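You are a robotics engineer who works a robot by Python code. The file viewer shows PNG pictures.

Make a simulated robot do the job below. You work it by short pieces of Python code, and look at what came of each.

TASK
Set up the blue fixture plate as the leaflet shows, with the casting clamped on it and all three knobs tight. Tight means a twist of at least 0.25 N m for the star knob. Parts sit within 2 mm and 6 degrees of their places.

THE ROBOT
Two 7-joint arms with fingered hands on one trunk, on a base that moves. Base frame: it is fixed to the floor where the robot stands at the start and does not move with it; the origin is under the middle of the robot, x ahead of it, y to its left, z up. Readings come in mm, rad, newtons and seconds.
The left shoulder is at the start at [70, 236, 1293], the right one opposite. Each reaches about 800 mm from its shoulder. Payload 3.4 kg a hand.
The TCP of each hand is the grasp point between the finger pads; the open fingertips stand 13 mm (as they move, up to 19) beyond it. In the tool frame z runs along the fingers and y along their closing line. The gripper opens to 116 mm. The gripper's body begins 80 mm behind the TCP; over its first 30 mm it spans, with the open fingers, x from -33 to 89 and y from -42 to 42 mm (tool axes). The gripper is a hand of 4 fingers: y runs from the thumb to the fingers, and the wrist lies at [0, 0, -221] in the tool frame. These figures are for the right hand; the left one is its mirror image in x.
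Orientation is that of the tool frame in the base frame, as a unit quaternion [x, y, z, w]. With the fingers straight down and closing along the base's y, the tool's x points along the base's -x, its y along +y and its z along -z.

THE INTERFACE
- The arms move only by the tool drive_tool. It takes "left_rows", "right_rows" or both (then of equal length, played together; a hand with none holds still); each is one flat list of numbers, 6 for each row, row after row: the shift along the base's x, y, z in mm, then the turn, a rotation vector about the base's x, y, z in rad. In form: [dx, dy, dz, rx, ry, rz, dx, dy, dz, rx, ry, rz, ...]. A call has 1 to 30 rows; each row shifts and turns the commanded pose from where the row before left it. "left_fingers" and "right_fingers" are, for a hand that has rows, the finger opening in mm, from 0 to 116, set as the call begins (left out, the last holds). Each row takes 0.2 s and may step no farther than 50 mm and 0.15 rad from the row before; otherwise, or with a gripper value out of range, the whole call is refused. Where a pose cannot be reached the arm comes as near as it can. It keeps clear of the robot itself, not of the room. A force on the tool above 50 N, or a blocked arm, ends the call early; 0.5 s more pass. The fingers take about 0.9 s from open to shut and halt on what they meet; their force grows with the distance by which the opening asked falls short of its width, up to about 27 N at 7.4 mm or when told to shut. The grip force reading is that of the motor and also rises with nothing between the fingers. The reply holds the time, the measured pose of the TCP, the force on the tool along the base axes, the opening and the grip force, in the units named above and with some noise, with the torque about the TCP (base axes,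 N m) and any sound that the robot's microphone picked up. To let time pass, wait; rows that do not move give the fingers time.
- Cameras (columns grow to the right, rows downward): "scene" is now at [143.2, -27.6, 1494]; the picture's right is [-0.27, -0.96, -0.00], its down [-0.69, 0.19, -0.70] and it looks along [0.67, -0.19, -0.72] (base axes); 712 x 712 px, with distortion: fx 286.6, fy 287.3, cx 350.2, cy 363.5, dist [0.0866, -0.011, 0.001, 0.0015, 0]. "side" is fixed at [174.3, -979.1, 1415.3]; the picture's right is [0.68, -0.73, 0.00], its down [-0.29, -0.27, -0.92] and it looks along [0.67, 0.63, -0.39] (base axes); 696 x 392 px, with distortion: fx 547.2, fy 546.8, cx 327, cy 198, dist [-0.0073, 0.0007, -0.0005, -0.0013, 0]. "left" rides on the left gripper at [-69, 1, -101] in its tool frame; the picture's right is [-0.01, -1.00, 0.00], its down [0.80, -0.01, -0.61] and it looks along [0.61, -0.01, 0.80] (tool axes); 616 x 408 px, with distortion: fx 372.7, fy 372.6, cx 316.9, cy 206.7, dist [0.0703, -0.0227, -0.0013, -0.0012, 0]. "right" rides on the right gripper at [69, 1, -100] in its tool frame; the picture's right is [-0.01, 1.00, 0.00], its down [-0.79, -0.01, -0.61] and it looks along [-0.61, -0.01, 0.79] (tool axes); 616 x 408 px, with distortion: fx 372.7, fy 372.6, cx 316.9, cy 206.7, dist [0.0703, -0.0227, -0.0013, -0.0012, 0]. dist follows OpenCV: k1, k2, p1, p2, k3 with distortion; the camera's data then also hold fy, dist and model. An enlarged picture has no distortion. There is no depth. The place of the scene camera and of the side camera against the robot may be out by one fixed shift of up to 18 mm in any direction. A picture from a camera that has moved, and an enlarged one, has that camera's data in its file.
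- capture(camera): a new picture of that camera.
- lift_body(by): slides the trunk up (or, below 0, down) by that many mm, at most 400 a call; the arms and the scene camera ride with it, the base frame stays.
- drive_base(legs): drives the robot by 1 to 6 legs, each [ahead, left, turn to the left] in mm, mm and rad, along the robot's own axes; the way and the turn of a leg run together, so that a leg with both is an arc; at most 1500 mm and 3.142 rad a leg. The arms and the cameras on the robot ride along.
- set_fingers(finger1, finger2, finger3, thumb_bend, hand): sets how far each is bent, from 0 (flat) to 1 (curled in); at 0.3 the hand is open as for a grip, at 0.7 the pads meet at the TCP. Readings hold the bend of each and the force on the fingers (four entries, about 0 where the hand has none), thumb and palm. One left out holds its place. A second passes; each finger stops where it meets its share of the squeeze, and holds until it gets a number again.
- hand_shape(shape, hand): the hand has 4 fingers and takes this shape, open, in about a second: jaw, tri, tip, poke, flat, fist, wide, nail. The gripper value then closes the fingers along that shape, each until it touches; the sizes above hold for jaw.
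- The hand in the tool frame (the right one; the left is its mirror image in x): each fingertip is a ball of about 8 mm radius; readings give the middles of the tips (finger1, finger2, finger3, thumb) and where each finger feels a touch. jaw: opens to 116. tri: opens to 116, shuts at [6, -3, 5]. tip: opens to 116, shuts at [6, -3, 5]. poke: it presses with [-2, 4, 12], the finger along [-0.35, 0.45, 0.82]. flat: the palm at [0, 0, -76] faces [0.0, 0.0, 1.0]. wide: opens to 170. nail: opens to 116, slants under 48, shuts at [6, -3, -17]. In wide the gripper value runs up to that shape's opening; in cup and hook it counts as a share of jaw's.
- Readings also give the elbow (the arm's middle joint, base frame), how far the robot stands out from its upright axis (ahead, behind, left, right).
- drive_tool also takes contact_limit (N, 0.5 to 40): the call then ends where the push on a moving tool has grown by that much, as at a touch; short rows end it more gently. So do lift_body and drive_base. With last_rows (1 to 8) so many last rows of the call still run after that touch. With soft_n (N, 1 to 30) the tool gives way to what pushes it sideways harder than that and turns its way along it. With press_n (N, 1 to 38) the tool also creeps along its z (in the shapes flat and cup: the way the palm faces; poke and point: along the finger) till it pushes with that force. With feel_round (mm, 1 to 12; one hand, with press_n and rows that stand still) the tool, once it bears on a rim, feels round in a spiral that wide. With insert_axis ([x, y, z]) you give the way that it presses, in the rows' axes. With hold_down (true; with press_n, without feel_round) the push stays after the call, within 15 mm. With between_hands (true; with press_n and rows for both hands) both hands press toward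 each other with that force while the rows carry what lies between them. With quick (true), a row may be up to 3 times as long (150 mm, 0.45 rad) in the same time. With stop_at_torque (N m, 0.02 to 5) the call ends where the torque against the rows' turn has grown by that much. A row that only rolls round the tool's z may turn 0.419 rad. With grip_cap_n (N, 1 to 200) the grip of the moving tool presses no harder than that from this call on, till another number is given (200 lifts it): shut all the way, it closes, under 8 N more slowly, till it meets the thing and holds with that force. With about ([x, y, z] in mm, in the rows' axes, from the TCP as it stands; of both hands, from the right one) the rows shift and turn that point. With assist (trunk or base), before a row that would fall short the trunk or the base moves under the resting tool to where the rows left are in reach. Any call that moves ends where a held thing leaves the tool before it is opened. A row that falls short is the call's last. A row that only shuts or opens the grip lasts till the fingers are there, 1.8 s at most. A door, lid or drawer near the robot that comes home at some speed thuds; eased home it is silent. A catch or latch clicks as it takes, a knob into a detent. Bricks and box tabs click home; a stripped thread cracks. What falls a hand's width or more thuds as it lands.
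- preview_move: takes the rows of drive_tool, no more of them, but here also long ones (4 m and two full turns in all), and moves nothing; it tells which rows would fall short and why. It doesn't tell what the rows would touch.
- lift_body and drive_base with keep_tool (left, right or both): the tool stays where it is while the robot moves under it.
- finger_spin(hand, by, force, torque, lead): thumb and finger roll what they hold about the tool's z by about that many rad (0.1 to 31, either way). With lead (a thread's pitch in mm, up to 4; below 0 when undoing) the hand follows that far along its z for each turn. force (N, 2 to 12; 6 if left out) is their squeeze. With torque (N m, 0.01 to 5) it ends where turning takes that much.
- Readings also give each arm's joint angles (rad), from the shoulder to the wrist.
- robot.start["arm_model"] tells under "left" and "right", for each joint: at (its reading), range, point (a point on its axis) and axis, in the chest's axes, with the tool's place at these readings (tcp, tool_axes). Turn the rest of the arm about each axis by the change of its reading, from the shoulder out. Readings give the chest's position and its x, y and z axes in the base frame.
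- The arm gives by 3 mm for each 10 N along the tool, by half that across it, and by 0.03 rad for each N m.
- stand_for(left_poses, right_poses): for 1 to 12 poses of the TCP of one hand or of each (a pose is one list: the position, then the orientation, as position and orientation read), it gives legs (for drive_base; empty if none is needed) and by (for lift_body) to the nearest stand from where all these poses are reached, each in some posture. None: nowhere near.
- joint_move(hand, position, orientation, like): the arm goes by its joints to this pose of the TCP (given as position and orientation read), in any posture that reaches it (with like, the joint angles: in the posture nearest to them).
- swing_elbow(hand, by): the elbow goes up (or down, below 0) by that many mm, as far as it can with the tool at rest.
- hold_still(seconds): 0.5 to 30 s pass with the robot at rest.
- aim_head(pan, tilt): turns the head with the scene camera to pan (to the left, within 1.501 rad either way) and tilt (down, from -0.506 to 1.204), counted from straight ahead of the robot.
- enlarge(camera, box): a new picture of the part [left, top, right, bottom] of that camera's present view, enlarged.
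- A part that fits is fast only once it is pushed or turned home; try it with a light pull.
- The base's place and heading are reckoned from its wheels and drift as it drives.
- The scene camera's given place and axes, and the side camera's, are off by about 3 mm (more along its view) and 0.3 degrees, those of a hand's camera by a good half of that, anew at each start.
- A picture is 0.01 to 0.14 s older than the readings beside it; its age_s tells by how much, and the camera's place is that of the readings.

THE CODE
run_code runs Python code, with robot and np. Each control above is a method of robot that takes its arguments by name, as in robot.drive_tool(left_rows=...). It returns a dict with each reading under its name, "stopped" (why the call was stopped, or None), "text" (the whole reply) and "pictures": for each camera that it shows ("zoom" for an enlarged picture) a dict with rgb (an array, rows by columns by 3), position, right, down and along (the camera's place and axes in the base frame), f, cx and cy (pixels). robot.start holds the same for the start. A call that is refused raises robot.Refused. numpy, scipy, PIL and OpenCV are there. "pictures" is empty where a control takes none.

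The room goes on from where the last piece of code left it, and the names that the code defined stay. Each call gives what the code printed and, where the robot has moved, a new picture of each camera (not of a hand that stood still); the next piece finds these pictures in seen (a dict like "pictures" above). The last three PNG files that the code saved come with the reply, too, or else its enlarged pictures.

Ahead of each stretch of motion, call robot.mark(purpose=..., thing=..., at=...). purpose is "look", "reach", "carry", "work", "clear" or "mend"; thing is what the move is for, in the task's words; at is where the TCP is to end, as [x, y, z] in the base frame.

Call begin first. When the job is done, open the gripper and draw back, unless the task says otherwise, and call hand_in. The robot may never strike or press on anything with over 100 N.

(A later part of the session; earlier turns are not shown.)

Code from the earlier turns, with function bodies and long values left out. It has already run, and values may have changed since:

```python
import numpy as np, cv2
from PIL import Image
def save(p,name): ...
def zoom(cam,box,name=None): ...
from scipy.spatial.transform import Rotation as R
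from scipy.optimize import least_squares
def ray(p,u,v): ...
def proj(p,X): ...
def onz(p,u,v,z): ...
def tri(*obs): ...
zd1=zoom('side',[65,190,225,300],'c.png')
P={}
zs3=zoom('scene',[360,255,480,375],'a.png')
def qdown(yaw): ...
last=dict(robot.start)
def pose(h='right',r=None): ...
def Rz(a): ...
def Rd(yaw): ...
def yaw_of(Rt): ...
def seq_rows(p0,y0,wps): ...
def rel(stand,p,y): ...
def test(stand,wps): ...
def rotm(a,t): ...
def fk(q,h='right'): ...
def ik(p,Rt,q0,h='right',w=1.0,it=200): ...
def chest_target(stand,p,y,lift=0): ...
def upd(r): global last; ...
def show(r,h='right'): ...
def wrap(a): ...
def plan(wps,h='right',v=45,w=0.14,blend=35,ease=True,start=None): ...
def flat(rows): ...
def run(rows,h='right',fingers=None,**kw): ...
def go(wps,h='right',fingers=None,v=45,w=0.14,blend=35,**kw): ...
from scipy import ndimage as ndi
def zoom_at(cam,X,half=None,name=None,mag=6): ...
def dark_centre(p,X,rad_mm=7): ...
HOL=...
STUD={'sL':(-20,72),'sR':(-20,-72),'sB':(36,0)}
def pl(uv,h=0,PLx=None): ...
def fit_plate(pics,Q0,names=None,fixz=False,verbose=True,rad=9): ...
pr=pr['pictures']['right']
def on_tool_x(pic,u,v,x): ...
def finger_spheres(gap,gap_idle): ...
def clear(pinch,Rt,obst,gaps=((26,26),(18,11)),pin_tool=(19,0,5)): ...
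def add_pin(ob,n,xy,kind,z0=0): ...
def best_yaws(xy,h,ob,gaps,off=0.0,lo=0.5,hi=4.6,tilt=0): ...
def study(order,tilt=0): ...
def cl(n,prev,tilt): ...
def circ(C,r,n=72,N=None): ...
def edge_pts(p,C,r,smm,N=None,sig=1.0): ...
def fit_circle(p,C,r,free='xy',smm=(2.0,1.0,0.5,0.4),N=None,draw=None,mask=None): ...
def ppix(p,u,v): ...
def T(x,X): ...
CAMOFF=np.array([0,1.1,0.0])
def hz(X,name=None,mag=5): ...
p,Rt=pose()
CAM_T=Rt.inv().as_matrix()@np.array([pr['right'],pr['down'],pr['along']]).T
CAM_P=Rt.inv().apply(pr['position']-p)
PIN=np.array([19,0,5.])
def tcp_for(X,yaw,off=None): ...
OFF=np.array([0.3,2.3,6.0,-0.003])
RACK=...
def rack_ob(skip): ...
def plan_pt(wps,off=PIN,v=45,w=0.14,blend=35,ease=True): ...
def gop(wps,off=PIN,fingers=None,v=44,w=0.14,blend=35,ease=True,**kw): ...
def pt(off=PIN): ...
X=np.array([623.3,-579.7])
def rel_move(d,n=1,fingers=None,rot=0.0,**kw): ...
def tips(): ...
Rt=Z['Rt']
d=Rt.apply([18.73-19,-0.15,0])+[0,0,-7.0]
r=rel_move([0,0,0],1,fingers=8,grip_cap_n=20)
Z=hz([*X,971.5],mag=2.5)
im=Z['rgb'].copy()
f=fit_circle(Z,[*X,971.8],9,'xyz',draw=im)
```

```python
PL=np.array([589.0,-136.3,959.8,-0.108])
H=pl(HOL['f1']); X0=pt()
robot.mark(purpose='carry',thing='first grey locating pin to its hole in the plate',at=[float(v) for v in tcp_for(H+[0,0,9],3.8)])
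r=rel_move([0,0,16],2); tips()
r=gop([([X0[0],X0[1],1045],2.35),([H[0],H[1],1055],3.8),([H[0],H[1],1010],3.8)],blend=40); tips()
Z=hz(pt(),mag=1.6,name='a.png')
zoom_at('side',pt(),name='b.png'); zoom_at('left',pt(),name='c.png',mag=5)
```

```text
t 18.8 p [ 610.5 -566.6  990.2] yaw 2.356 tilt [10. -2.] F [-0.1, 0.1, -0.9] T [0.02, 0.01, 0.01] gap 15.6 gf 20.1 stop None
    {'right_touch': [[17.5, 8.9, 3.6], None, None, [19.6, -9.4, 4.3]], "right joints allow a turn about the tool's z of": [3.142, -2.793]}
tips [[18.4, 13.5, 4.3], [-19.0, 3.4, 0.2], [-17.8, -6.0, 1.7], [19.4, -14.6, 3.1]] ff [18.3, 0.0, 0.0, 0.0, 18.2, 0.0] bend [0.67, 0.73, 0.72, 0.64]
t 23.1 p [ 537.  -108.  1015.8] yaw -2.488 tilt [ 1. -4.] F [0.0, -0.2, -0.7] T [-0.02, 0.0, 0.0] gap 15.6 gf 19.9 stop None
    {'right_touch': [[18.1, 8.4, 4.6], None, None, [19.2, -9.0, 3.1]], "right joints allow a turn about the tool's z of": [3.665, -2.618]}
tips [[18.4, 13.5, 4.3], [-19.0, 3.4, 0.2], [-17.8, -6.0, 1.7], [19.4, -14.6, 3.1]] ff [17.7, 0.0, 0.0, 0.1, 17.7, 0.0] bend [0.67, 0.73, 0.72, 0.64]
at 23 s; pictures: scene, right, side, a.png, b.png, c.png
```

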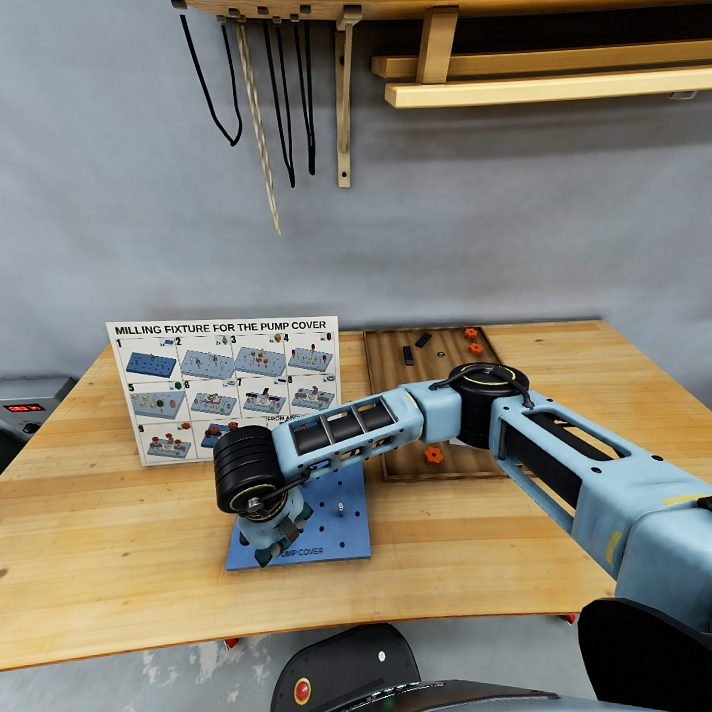

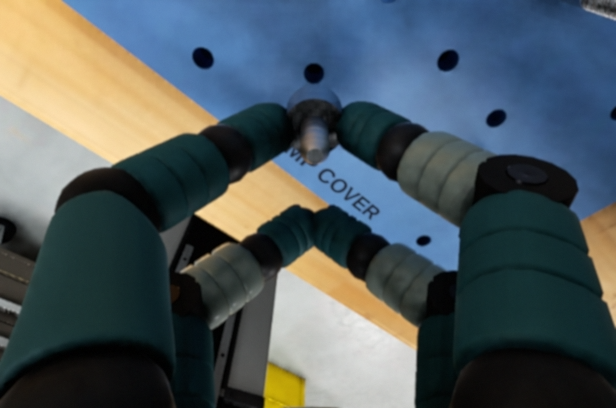

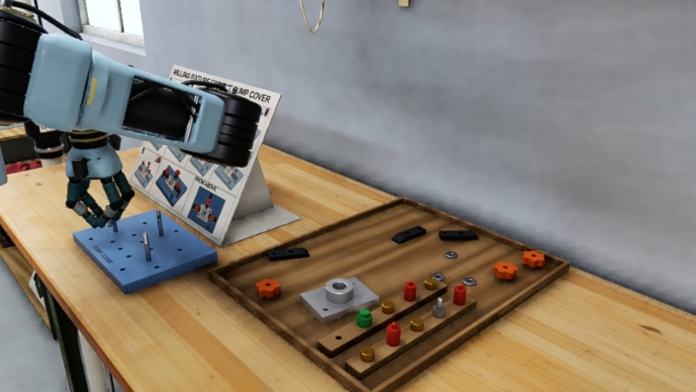

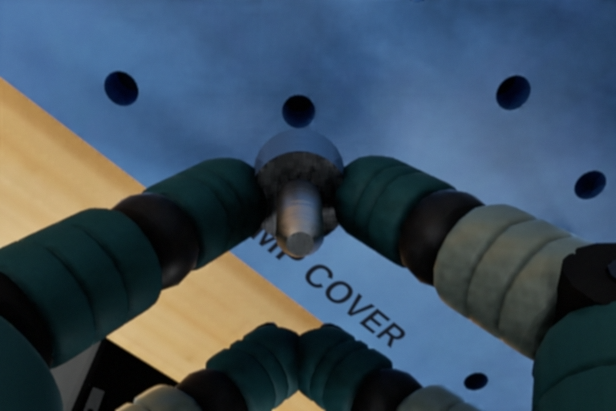

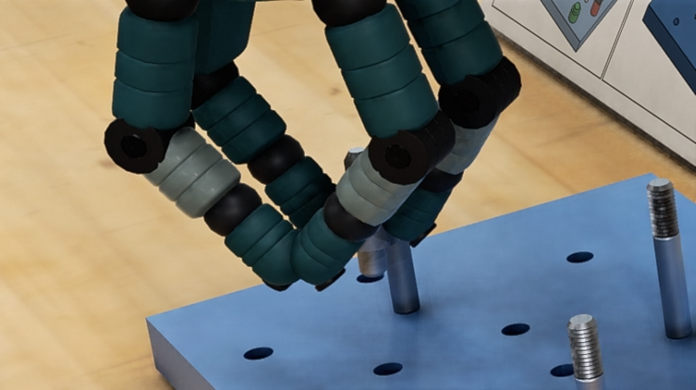

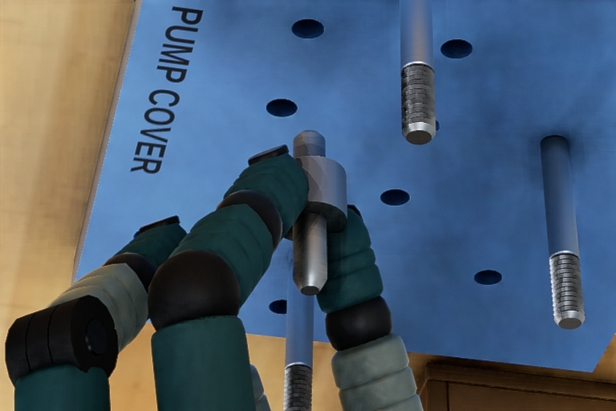

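```python
def hole_obs(names,Q=None,mag=4,rad=4.35):
    Q=PL if Q is None else Q; obs=[]
    full=robot.capture(camera='right')['pictures']['right']
    for n in names:
        X=pl(HOL[n],0,Q); u,v=proj(full,X)[0]
        if not(12<u<604 and 12<v<396): continue
        Z=hz(X,mag=mag); a=dark_centre(Z,X,9)
        if a is None: print(n,'no blob'); continue
        f=fit_circle(Z,onz(Z,a[0],a[1],Q[2]),rad,'xyr',smm=(1,0.5,0.4))
        if f is None or f[1]<0.7: print(n,'poor',f); continue
        obs.append((Z,n,proj(Z,f[0][:3])[0],f[0]))
    return obs
def solve_plate(obs,Q0,free=(0,1,2,3)):
    Q=np.array(Q0,float); free=list(free)
    def res(v):
        x=Q.copy(); x[free]=v
        return np.concatenate([(proj(o[0],pl(HOL[o[1]],0,x))[0]-o[2])*np.linalg.norm(pl(HOL[o[1]],0,x)-o[0]['position'])/o[0]['f'] for o in obs])
    s=least_squares(res,Q[free],loss='soft_l1',f_scale=0.2); Q[free]=s.x
    print('plate',Q[:3],'%.4f'%Q[3],'res',s.fun.round(2)); return Q
obs=hole_obs(['hFL','f1','f2','f3','hFR','b3'])
for o in obs: print(o[1],o[3])
Q1=solve_plate(obs,PL); ALLOBS=list(obs)
def pin_tool(rad,z0,name=None,mag=4,free='xy',x0=19,y0=0):
    p,Rt=pose(); Z=hz(p+Rt.apply([x0,y0,z0]),mag=mag); im=Z['rgb'].copy()
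    f=fit_circle(Z,Z['tcp']+Z['Rt'].apply([x0,y0,z0]),rad,free,smm=(1.2,0.7,0.4),draw=im)
    t=Z['Rt'].inv().apply(f[0][:3]-Z['tcp']); print('in tool',t,'r',f[0][3].round(2),'q',f[1])
    if name: Image.fromarray(im).save(name)
    return t
t1=pin_tool(9,1.8,'a.png'); t2=pin_tool(2.3,1.8-18,'b.png',free='xyr'); t3=pin_tool(9,13.8,'c.png')
for i in range(3):
    Z=hz(pt()); print(Z['tcp'],Z['Rt'].apply([0,0,1])*1000)
```

```text
f2 no blob
f3 no blob
hFL [529.82 -56.67 959.8    4.21]
f1 [551.9  -95.4  959.8    4.22]
hFR [ 514.43 -200.63  959.8     4.15]
b3 [ 584.23 -171.65  959.8     4.23]
plate [ 588.1  -135.31  960.62] -0.1063 res [-0.03  0.03  0.04 -0.01 -0.02 -0.01  0.01  0.  ]
in tool [19.07 -0.24  1.8 ] r 9.0 q 0.71
in tool [ 19.56  -0.24 -16.2 ] r 2.51 q 0.79
in tool [18.83 -0.32 13.8 ] r 9.0 q 0.75
[ 538.43 -106.54 1015.5 ] [    1.42     0.32 -1000.  ]
[ 538.43 -106.54 1015.5 ] [    1.42     0.32 -1000.  ]
[ 538.43 -106.54 1015.5 ] [    1.42     0.32 -1000.  ]
at 23 s; pictures: a.png, b.png, c.png
```

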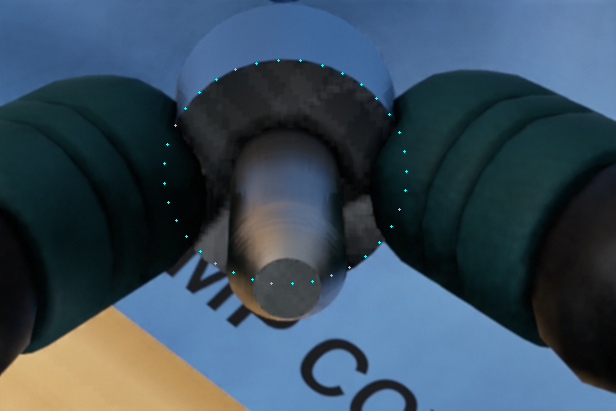

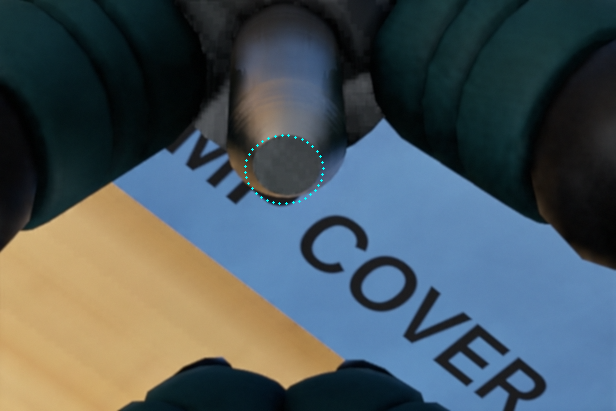

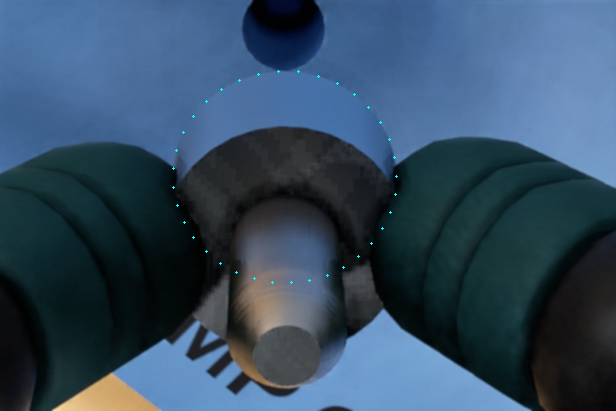

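```python
PAIRS=[]
def cpose(log=True):
    c=robot.capture(camera='right')['pictures']['right']
    Mc=np.array([c['right'],c['down'],c['along']]).T
    Rc=R.from_matrix(Mc@CAM_T.T); t=np.array(c['position'])-Rc.apply(CAM_P)
    if log:
        p,Rt=pose(); e=np.r_[Rt.inv().apply(c['position']-p),(Rt.inv()*Rc).as_rotvec()]
        if not PAIRS or np.abs(PAIRS[-1]-e).max()>1e-6: PAIRS.append(e)
    return t,Rc
def pose_use(h='right'):
    return cpose() if h=='right' else pose(h)
def plan_pt(wps,off=PIN,v=45,w=0.14,blend=35,ease=True):
    p,Rt=cpose(); X=p+Rt.apply(off)
    rows=plan(wps,'right',v,w,blend,ease,start=(X,Rt)); out=rows.copy()
    for i,r_ in enumerate(rows):
        Rn=R.from_rotvec(r_[3:])*Rt; out[i,:3]=r_[:3]-Rn.apply(off)+Rt.apply(off); Rt=Rn
    return out
def pt(off=PIN):
    p,Rt=cpose(); return p+Rt.apply(off)
PL=Q1.copy(); H=pl(HOL['f1']); TIP=np.array([18.7,-0.35,25.5])
print(H,pt(TIP))
r=gop([(H+[0,0,3],3.8)],off=TIP,v=15)
print(pt(TIP)-H)
zoom_at('side',H+[0,0,10],name='b.png'); zoom_at('left',H+[0,0,10],name='c.png',mag=6)
```

```text
[552.15 -95.27 960.62] [553.07 -94.85 990.02]
t 24.4 p [ 537.2 -108.2  988.9] yaw -2.486 tilt [-2. -5.] F [0.2, -0.4, -0.8] T [-0.01, -0.01, 0.0] gap 15.6 gf 19.9 stop None
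    {'right_touch': [[17.9, 9.1, 3.9], None, None, [19.3, -8.4, 3.0]], "right joints allow a turn about the tool's z of": [3.84, -2.618]}
[-0.54 -0.52  2.43]
at 24 s; pictures: scene, right, side, b.png, c.png
```

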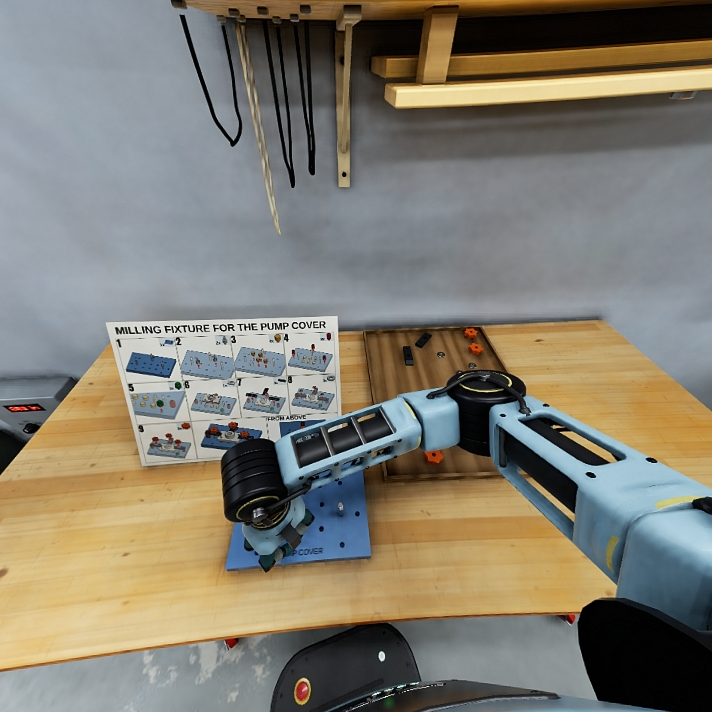

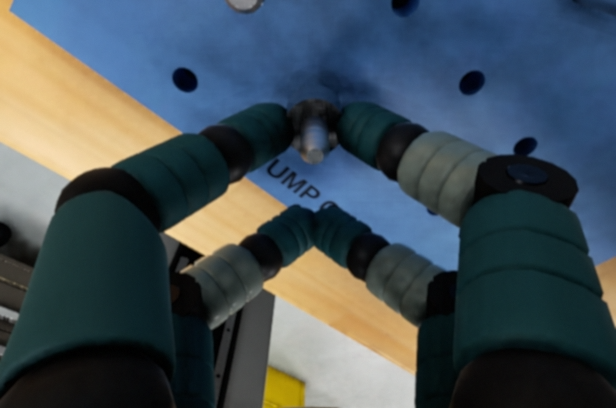

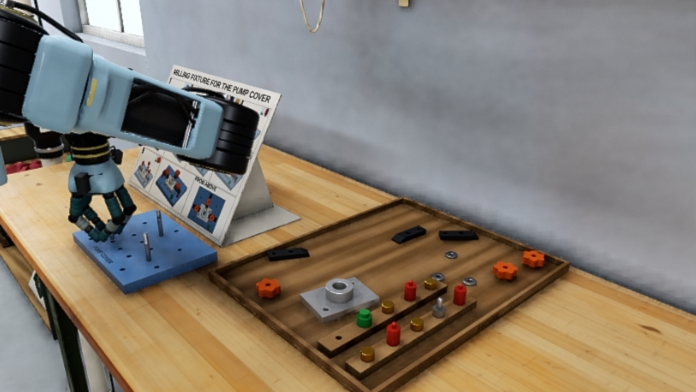

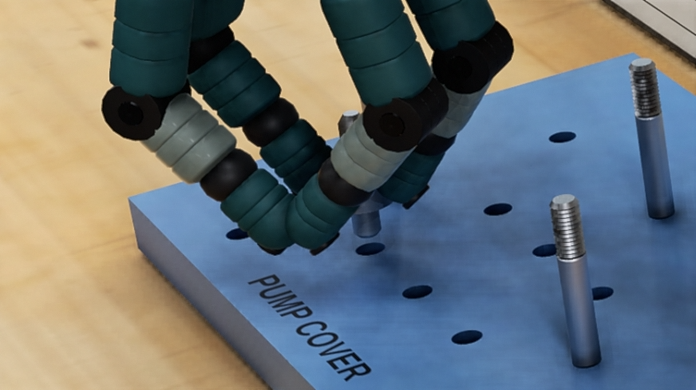

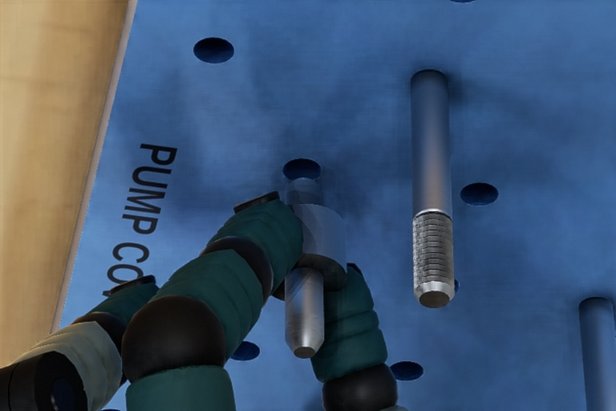

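```python
robot.mark(purpose='work',thing='press the first grey pin home',at=[537,-108,974])
r=run([[0.4,0.4,-3,0,0,0]]+[[0,0,-2.5,0,0,0]]*6,contact_limit=6); tips()
print('body bottom over plate',pt([18.9,-0.3,13.8])-H)
zoom_at('side',H+[0,0,10],name='b.png'); zoom_at('left',H+[0,0,10],name='c.png',mag=6)
```

```text
t 26.1 p [ 536.9 -108.3  973.3] yaw -2.486 tilt [-1. -4.] F [-1.0, 0.4, 4.9] T [0.05, -0.12, 0.07] gap 15.6 gf 20.4 stop None
    {'right_touch': [[19.1, 10.2, 5.0], None, None, [18.5, -9.1, 2.9]], "right joints allow a turn about the tool's z of": [4.014, -2.618]}
tips [[18.4, 13.5, 4.3], [-19.0, 3.4, 0.2], [-17.8, -6.0, 1.7], [19.4, -14.6, 3.1]] ff [20.0, 0.0, 0.0, 0.0, 19.5, 0.1] bend [0.67, 0.73, 0.72, 0.64]
body bottom over plate [-0.06 -0.33 -1.97]
at 26 s; pictures: scene, right, side, b.png, c.png
```

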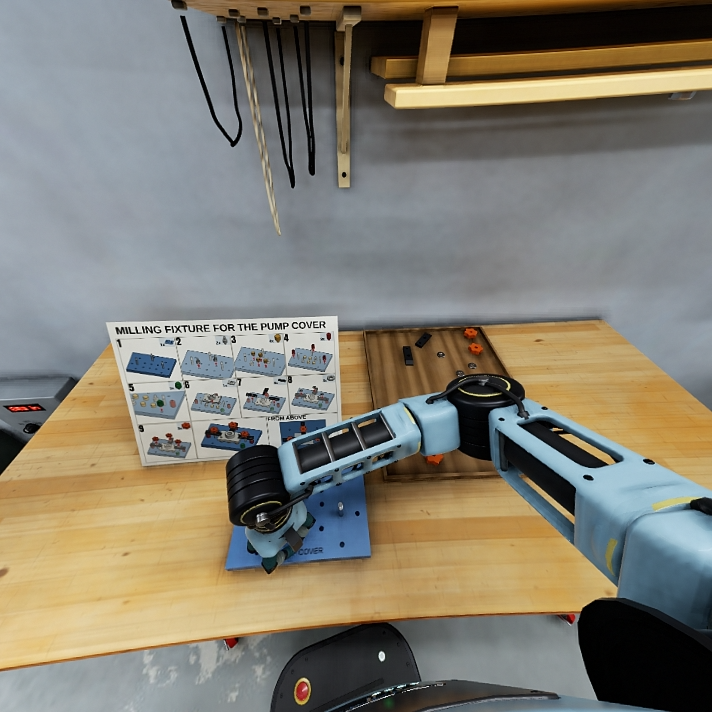

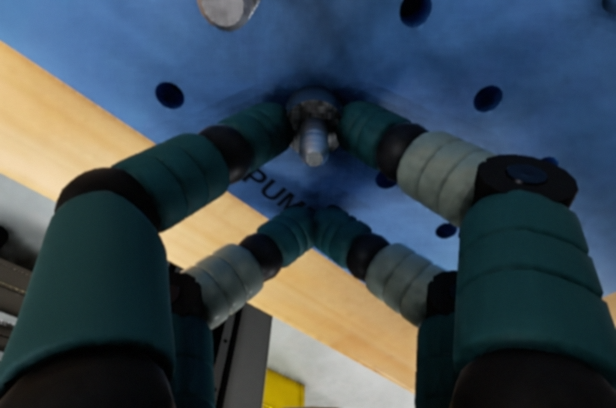

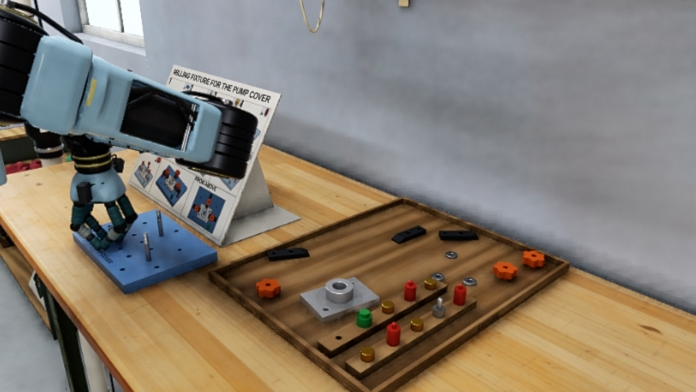

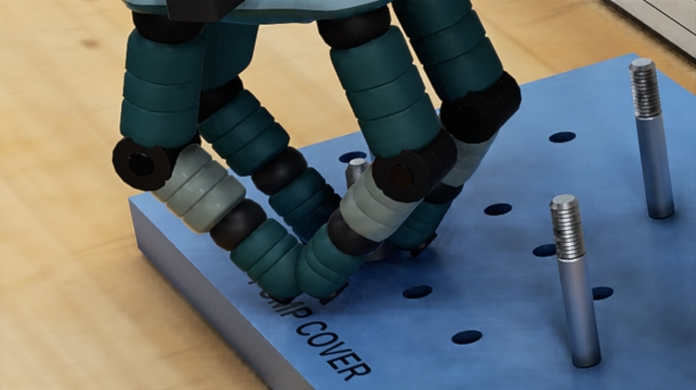

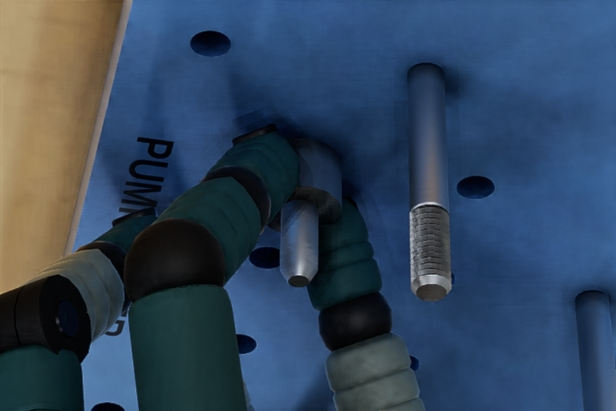

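```python
obs=hole_obs(['hFL','f2','f3','hFR','b1','b3'])
Q=solve_plate(obs,PL); ALLOBS+=obs
Z=hz(H+[0,0,12],mag=4); im=Z['rgb'].copy()
f=fit_circle(Z,pl(HOL['f1'],12,Q),9,'z',draw=im); print('top height',f[0][2]-Q[2],f[1]); Image.fromarray(im).save('a.png')
```

```text
f2 no blob
f3 no blob
hFR no blob
b3 no blob
plate [ 588.24 -135.49  960.52] -0.1053 res [-0.  0.]
top height 11.135380626140773 0.76
at 26 s; pictures: a.png
```

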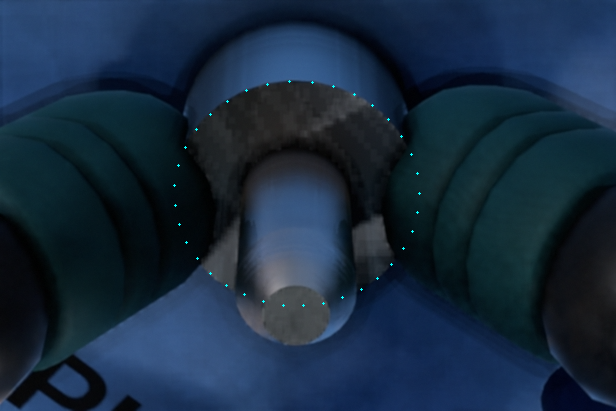

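```python
def hole_obs(names,Q=None,mag=4,rad=4.22):
    Q=PL if Q is None else Q; obs=[]
    full=robot.capture(camera='right')['pictures']['right']
    for n in names:
        X=pl(HOL[n],0,Q); u,v=proj(full,X)[0]
        if not(14<u<602 and 14<v<394) or np.dot(X-full['position'],full['along'])<0: continue
        Z=hz(X,mag=mag); f=fit_circle(Z,X,rad,'xy',smm=(2.5,1.2,0.6,0.4))
        if f is None or f[1]<0.8: continue
        obs.append((Z,n,proj(Z,f[0][:3])[0],f[0]))
    return obs
TAKEN=['grey1']
KH={'grey':12,'brass':12,'red':24.5,'green':14}; KR={'grey':9,'brass':9,'red':9,'green':11}; KG={'grey':9,'brass':9,'red':17,'green':10}
def pick_yaws(n):
    k=n.rstrip('1234'); D=2*KR[k]
    return best_yaws(RACK[n],959.7+KG[k],rack_ob(TAKEN+[n]),((D+9,D+9),(D-4,0)),lo=-0.3,hi=4.8)
print(pick_yaws('grey2'))
def leave_and_hover(n,yaw,up=1035,gap=None):
    k=n.rstrip('1234'); X0=pt(); y0=yaw_of(cpose()[1])%(2*np.pi); xy=RACK[n]
    gap=gap or 2*KR[k]+9
    rows=plan_pt([([X0[0],X0[1],up+12],None),([xy[0],xy[1],up+5],yaw),([xy[0],xy[1],959.7+KG[k]+26],yaw)],blend=25)
    return rows,gap
```

```text
([(4.14, 6.2)], 6.2)
at 26 s; pictures: none, as the robot has not moved
```

```python
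PLACED={'f1':'grey'}
def plate_ob():
    ob={}
    for n,uv in STUD.items(): add_pin(ob,n,pl(uv)[:2],'stud',PL[2])
    for n,k in PLACED.items(): add_pin(ob,n,pl(HOL[n])[:2],k,PL[2])
    return ob
def place_yaws(hn,k,rel=7):
    D=2*KR[k]
    return best_yaws(pl(HOL[hn])[:2],PL[2]+KG[k]-0.5,plate_ob(),((D+rel,D+rel),(D-4,0)),lo=0.4,hi=6.1)
print(place_yaws('b3','grey'))
def ok(rows):
    t=robot.preview_move(right_rows=flat(rows))['text']
    if 'fall short' in t: print(t); return False
    return True
rows,gap=leave_and_hover('grey2',4.14); print(len(rows))
if ok(rows):
    robot.mark(purpose='clear',thing='first grey locating pin',at=[537,-108,1050])
    rel_move([0,0,0],1,fingers=gap)
    rows,gap=leave_and_hover('grey2',4.14)
    robot.mark(purpose='reach',thing='second grey locating pin',at=[float(v) for v in tcp_for([*RACK['grey2'],969],4.14)])
    r=run(rows); print(r['right_joint angles'])
def see_pin(n,name='a.png',mag=3):
    k=n.rstrip('1234'); X=np.r_[RACK[n],959.8+KH[k]]; Z=hz(X,mag=mag); im=Z['rgb'].copy()
    f0=fit_circle(Z,X,KR[k],'xy',smm=(2.5,1.2,0.6,0.4),draw=im); f=fit_circle(Z,f0[0][:3],KR[k],'xyz',smm=(0.6,0.4))
    print(n,'guess',X,'fit',f0,'free z',f); Image.fromarray(im).save(name); return f0[0][:3],f0[1]
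Xp,q=see_pin('grey2'); zoom_at('left',H+[0,0,10],name='c.png',mag=6)
```

```text
([(0.68, 3.0), (1.88, 2.3), (3.0, 2.8)], 3.0)
18
t 28.2 p [ 536.8 -107.9  973.3] yaw -2.488 tilt [-3. -5.] F [-0.5, 0.6, 0.5] T [0.0, 0.01, 0.02] gap 25.1 gf 0.1 stop None
    {'left_mean force': [0.01, 0.05, -0.01], 'right_mean force': [-0.72, -0.14, 1.27], 'right_touch': [[22.6, 21.3, 12.8], None, None, [23.2, -20.5, 12.6]], "right joints allow a turn about the tool's z of": [3.84, -2.618]}
t 33.3 p [ 748.9 -668.6  995. ] yaw -2.143 tilt [-4. -2.] F [0.5, -0.4, -0.5] T [-0.01, -0.03, 0.0] gap 27.6 gf 0.0 stop None
    {"right joints allow a turn about the tool's z of": [5.411, -0.349]}
[1.089, 1.276, -1.33, 1.232, -1.63, 1.316, -2.519]
grey2 guess [ 758.47 -650.94  971.8 ] fit (array([ 757.38, -650.09,  971.8 ,    9.  ]), 0.35) free z (array([ 757.27, -649.95,  971.6 ,    9.  ]), 0.43)
at 33 s; pictures: scene, right, side, a.png, c.png
```

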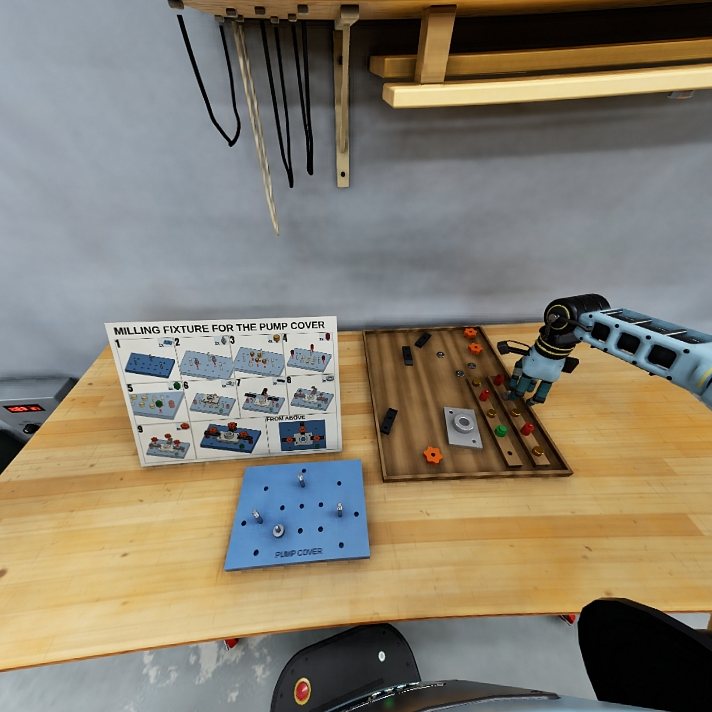

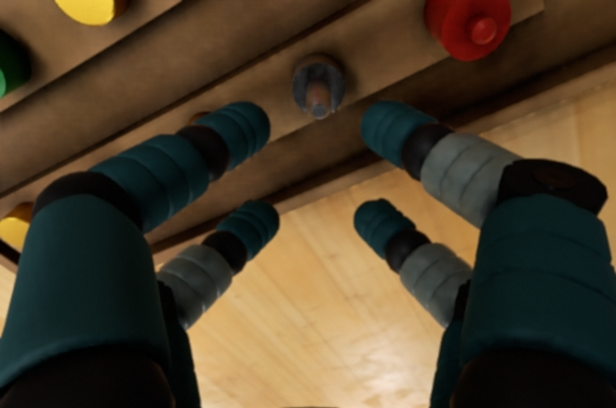

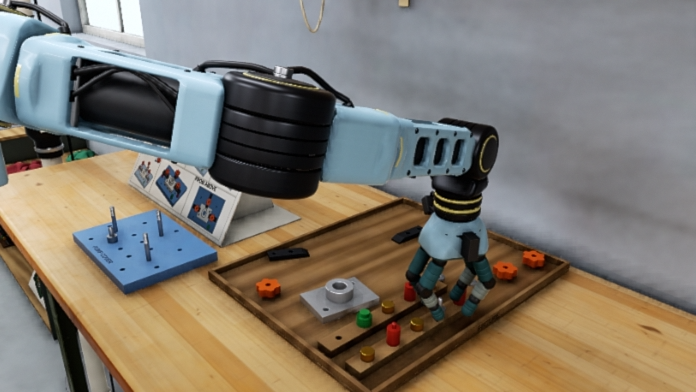

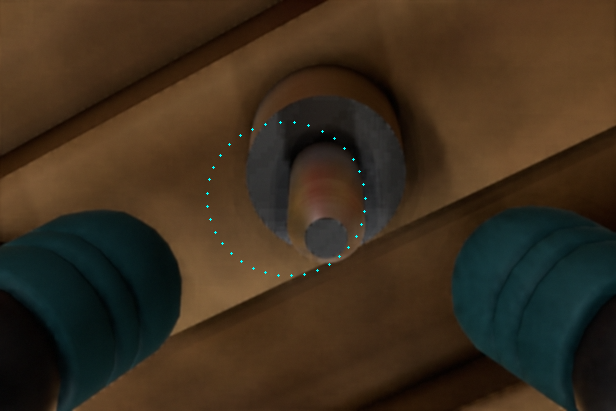

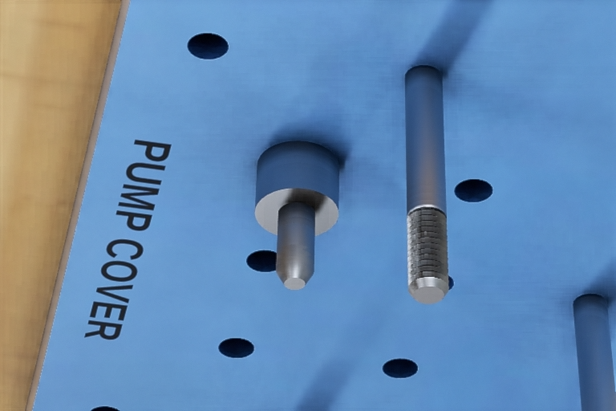

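```python
def coarse(p,C,r,span=6,step=0.4,N=None):
    g=ndi.gaussian_filter(np.sqrt(p['rgb'].astype(float))*16,(1.5,1.5,0)); gy,gx=np.gradient(g,axis=(0,1))
    uv=proj(p,circ(C,r,N=N)); t=np.roll(uv,-1,0)-np.roll(uv,1,0); nrm=np.stack([t[:,1],-t[:,0]],1); nrm/=np.linalg.norm(nrm,axis=1)[:,None]
    J=np.stack([proj(p,circ(np.array(C)+e,r,N=N))-uv for e in ([1,0,0],[0,1,0])],-1)
    a=np.arange(-span,span+.01,step); D=np.stack(np.meshgrid(a,a),-1).reshape(-1,2)
    U=uv[None]+np.einsum('nij,dj->dni',J,D); sc=0
    for c in range(3):
        v=ndi.map_coordinates(gx[:,:,c],[U[...,1],U[...,0]],order=1)*nrm[:,0]+ndi.map_coordinates(gy[:,:,c],[U[...,1],U[...,0]],order=1)*nrm[:,1]
        sc=sc+v**2
    sc=np.minimum(np.sqrt(sc),4).mean(1); k=sc.argmax()
    return np.array(C,float)+np.r_[D[k],0]
def find_circle(X,rad,mag=3,span=6,name=None,free='xy',Z=None):
    Z=Z or hz(X,mag=mag); im=Z['rgb'].copy()
    f=fit_circle(Z,coarse(Z,X,rad,span),rad,free,smm=(0.8,0.5,0.4),draw=im)
    if name: Image.fromarray(im).save(name)
    return f[0][:3],f[1],Z,im
def see_pin(n,name='a.png',mag=3):
    k=n.rstrip('1234'); X=np.r_[RACK[n],959.8+KH[k]]
    C,q,Z,im=find_circle(X,KR[k],mag,name=name); f=fit_circle(Z,C,KR[k],'xyz',smm=(0.6,0.4))
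    print(n,'guess',X,'fit',C,q,'free z',f); return C,q
Xp,q=see_pin('grey2'); see_pin('red3','b.png'); see_pin('brass1','c.png')
print(np.array(PAIRS).round(4), np.mean(PAIRS,0))
```

```text
grey2 guess [ 758.47 -650.94  971.8 ] fit [ 762.75 -650.16  971.8 ] 0.86 free z (array([ 762.7 , -650.23,  971.54,    9.  ]), 0.85)
red3 guess [ 806.09 -656.66  984.3 ] fit [ 810.22 -655.08  984.3 ] 0.74 free z (array([ 810.39, -655.6 ,  983.14,    9.  ]), 0.75)
brass1 guess [ 718.16 -590.65  971.8 ] fit [ 721.95 -590.4   971.8 ] 0.4 free z (array([ 720.7 , -590.21,  969.69,    9.  ]), 0.4)
[[  69.88   -0.41 -100.49    0.      0.     -0.  ]
 [  68.29   -0.96 -100.45    0.      0.      0.  ]
 [  68.8    -0.66  -99.92    0.      0.     -0.  ]
 [  68.75   -0.87  -99.95    0.      0.     -0.  ]] [  68.93   -0.72 -100.2     0.      0.     -0.  ]
at 33 s; pictures: a.png, b.png, c.png
```

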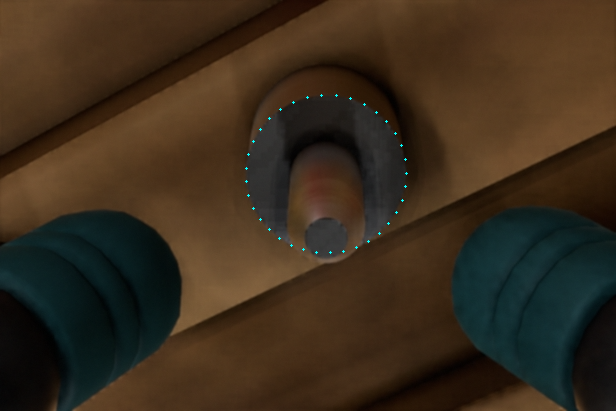

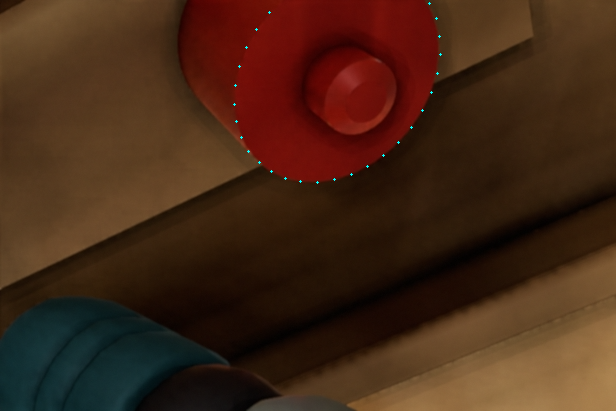

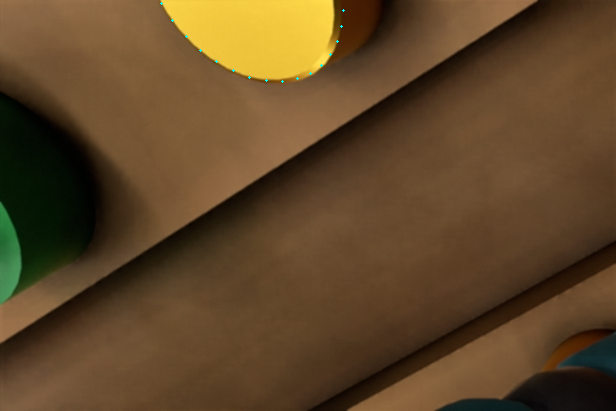

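```python
def grasp_pin(n,Xp,cap=20):
    k=n.rstrip('1234'); tgt=np.array(Xp)-[0,0,KH[k]-KG[k]]
    r=gop([(tgt+[0,0,12],'same'),(tgt,'same')] if False else [(tgt+[0,0,14],None),(tgt,None)],v=12,blend=5)
    e=tgt-pt(); print('err',e)
    if np.abs(e).max()>0.9: rel_move(e,1)
    r=rel_move([0,0,0],1,fingers=2*KR[k]-10,grip_cap_n=cap); tips()
    good=last['right_finger forces'][0]>8 and last['right_finger forces'][4]>8
    if good: TAKEN.append(n)
    return good
def carry_pin(hn,k,y0,yaw,hover=42,via=None):
    H=pl(HOL[hn]); X0=pt()
    robot.mark(purpose='carry',thing='%s to its hole in the plate'%NAME[k],at=[float(v) for v in tcp_for(H+[0,0,KG[k]],yaw)])
    zt=1040+KG[k]
    mid=(X0+H)/2
    wp=[(X0+[0,0,45],None),([X0[0],X0[1],zt],None),([mid[0],mid[1],zt+12],(y0+yaw)/2),([H[0],H[1],zt+5],yaw),(H+[0,0,KG[k]+hover],yaw)]
    rows=np.vstack([[[0,0,5,0,0,0],[0,0,9,0,0,0]],plan_from(X0+[0,0,14],wp[1:])])
    if not ok(rows): return None
    r=run(rows); tips(); print(r['right_joint angles']); return r
def plan_from(X,wps,off=PIN,v=44,w=0.14,blend=30):
    p,Rt=cpose()
    rows=plan(wps,'right',v,w,blend,True,start=(np.array(X,float),Rt)); out=rows.copy()
    for i,r_ in enumerate(rows):
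        Rn=R.from_rotvec(r_[3:])*Rt; out[i,:3]=r_[:3]-Rn.apply(off)+Rt.apply(off); Rt=Rn
    return out
NAME={'grey':'grey locating pin','brass':'brass rest button','red':'red heel post','green':'green stop'}
def see_hole(hn,k,names=('a.png','b.png')):
    H=pl(HOL[hn]); C,q,Z,im=find_circle(H,4.22,mag=3,span=5)
    ztop=5-(KH[k]-KG[k]); t=pin_tool(KR[k],ztop,None); tb=pin_tool(KR[k],ztop+KH[k],None)
    im2=Z['rgb'].copy()
    for c,rr in ((t,KR[k]),(tb,KR[k])):
        for u,v in proj(Z,circ(Z['tcp']+Z['Rt'].apply(c),rr,36)): cv2.circle(im,(int(round(u)),int(round(v))),1,(255,255,0),-1)
    Image.fromarray(im).save(names[0])
    print('hole',C,'q',q,'guess',H)
    return C,q,t,tb
if grasp_pin('grey2',Xp):
    carry_pin('b3','grey',4.14,3.0)
    Hh,q,t,tb=see_hole('b3','grey')
    zoom_at('side',Hh+[0,0,25],name='b.png'); zoom_at('left',Hh+[0,0,25],name='c.png',mag=5)
```

```text
t 34.5 p [ 751.2 -665.8  975.3] yaw -2.143 tilt [-4. -2.] F [-0.6, -0.1, -1.1] T [-0.03, 0.0, 0.03] gap 27.6 gf 0.0 stop None
    {"right joints allow a turn about the tool's z of": [5.411, -0.349]}
err [ 1.02 -2.1  -1.42]
t 35.1 p [ 752.4 -667.3  974.8] yaw -2.143 tilt [-4. -2.] F [0.4, -0.6, -0.3] T [0.05, 0.03, -0.02] gap 27.6 gf 0.0 stop None
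    {"right joints allow a turn about the tool's z of": [5.411, -0.349]}
t 36.4 p [ 752.3 -667.3  974.6] yaw -2.143 tilt [-4. -2.] F [0.2, 0.7, -0.3] T [-0.01, 0.01, -0.04] gap 13.6 gf 19.8 stop None
    {'left_mean force': [-0.23, -0.06, 0.23], 'right_mean force': [-0.64, 0.18, -0.15], 'right_touch': [[19.1, 9.0, 4.1], None, None, [17.5, -9.9, 4.1]], "right joints allow a turn about the tool's z of": [5.411, -0.349]}
tips [[19.2, 13.7, 4.3], [-19.2, 5.3, 1.1], [-18.9, -4.9, 0.4], [18.8, -14.2, 2.6]] ff [18.8, 0.0, 0.0, 0.0, 19.6, 0.0] bend [0.66, 0.72, 0.72, 0.65]
t 41.3 p [ 564.8 -169.6 1017.9] yaw 2.999 tilt [-2. -6.] F [-0.2, -0.1, 0.4] T [0.0, 0.01, -0.02] gap 13.7 gf 19.9 stop None
    {'right_touch': [[19.4, 8.6, 3.3], None, None, [17.6, -8.8, 3.8]], "right joints allow a turn about the tool's z of": [2.967, -3.316]}
tips [[19.2, 13.7, 4.3], [-19.2, 5.3, 1.1], [-18.9, -4.9, 0.4], [19.1, -13.7, 4.1]] ff [19.4, 0.0, 0.0, 0.1, 19.4, 0.1] bend [0.66, 0.72, 0.72, 0.65]
[1.152, 0.433, -1.527, 2.047, -1.969, 1.627, 0.271]
in tool [19.43  0.34  2.  ] r 9.0 q 0.69
in tool [19.21 -0.07 14.  ] r 9.0 q 0.79
hole [ 584.49 -171.37  960.62] q 1.0 guess [ 584.28 -171.1   960.62]
at 41 s; pictures: scene, right, side, a.png, b.png, c.png
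```

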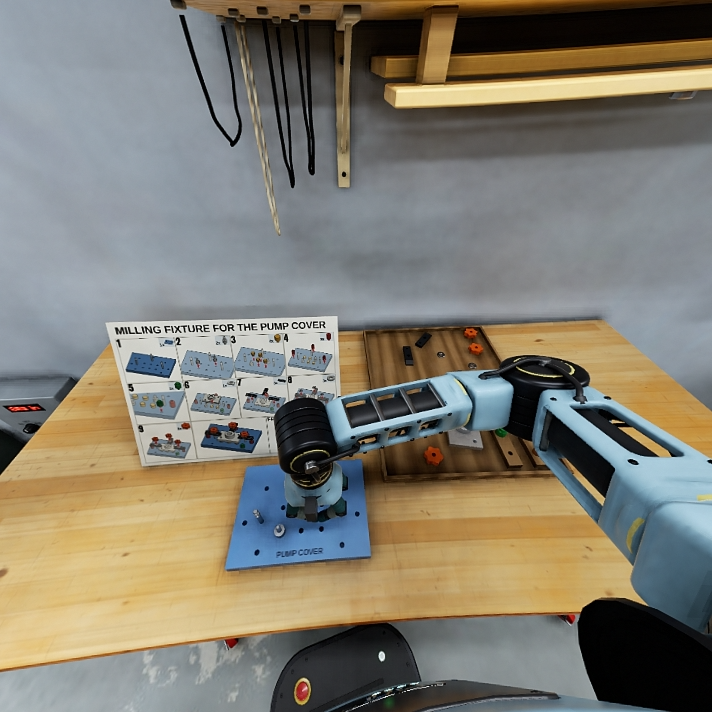

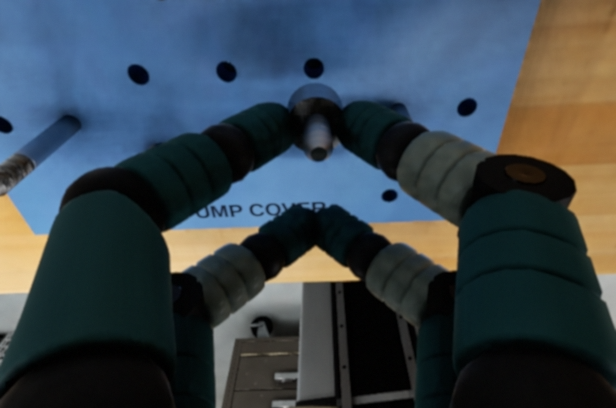

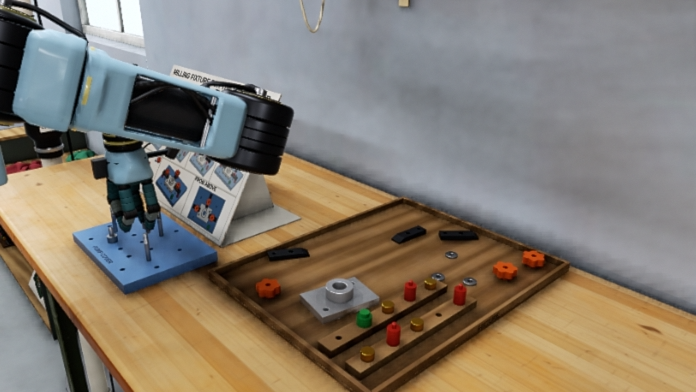

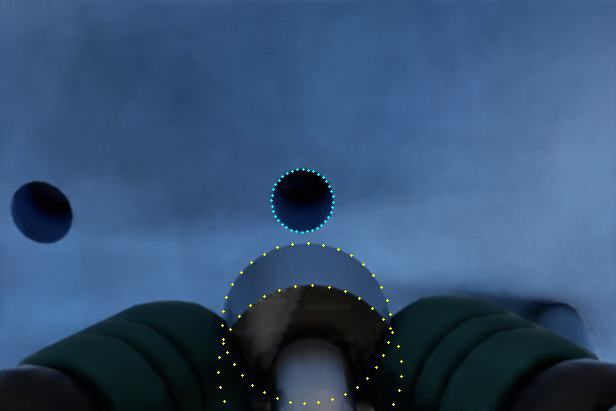

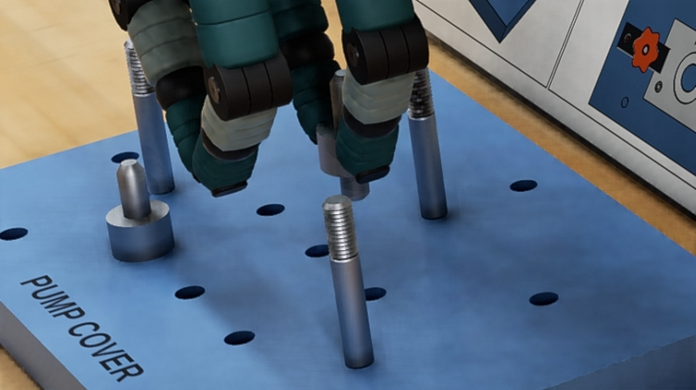

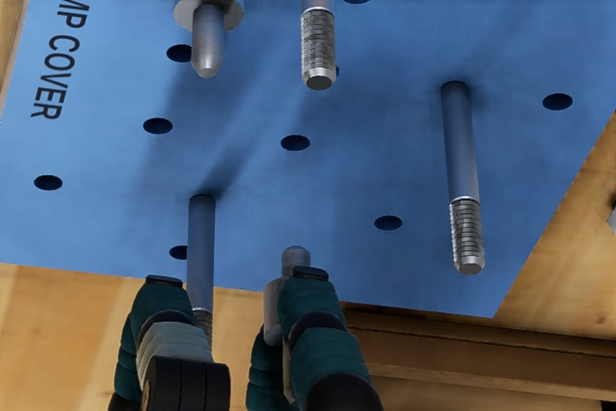

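```python
def insert_pin(k,Hh,t,tb,limit=6,extra=1.8):
    ax=(tb-t)/(tb[2]-t[2]); ax[:2]=np.clip(ax[:2],-0.06,0.06)*0.7
    tip=tb+ax*9.5
    d=Hh+[0,0,2.5]-pt(tip); n=int(np.ceil(abs(d[2])/5))
    lat=np.r_[d[:2],0]
    rows=[np.r_[lat/2*(i<2)+[0,0,d[2]/n],0,0,0] for i in range(n)]
    r=run(rows,contact_limit=4)
    if r['stopped']: print('STOPPED on the way'); return False
    e=Hh-pt(tip); print('over hole err',e)
    robot.mark(purpose='work',thing='press the %s home'%NAME[k],at=[float(v) for v in cpose()[0]+[0,0,e[2]-9.5]])
    dz=(Hh-pt(tb))[2]-0.4-extra
    rows=[[e[0],e[1],-1.0,0,0,0]]+[[0,0,(dz+1)/5,0,0,0]]*5
    r=run(rows,contact_limit=limit); tips()
    b=pt(tb)-Hh; print('body bottom over plate',b)
    return b[2]<-0.6
seated=insert_pin('grey',Hh,t,tb)
zoom_at('side',Hh+[0,0,15],name='b.png'); zoom_at('left',Hh+[0,0,15],name='c.png',mag=6)
```

```text
t 43.1 p [ 563.1 -169.6  988.4] yaw 2.999 tilt [-2. -4.] F [-0.1, 0.7, 0.1] T [0.01, 0.02, -0.03] gap 13.7 gf 20.1 stop None
    {'right_touch': [[19.4, 9.7, 4.1], None, None, [17.5, -9.4, 3.4]], "right joints allow a turn about the tool's z of": [3.142, -3.316]}
over hole err [ 0.85  1.42 -4.41]
t 44.7 p [ 563.5 -168.3  973.7] yaw 2.999 tilt [-0. -6.] F [-1.9, -0.9, 5.2] T [-0.07, -0.06, 0.02] gap 13.7 gf 19.7 stop None
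    {'right_touch': [[19.1, 9.7, 3.2], None, None, [18.2, -8.6, 3.7]], "right joints allow a turn about the tool's z of": [3.142, -3.316]}
tips [[19.2, 13.7, 4.3], [-19.2, 5.3, 1.1], [-18.9, -4.9, 0.4], [18.0, -14.1, 4.3]] ff [20.7, 0.0, 0.0, 0.0, 19.9, 0.0] bend [0.66, 0.72, 0.72, 0.65]
body bottom over plate [-0.77 -0.58 -0.7 ]
at 45 s; pictures: scene, right, side, b.png, c.png
```

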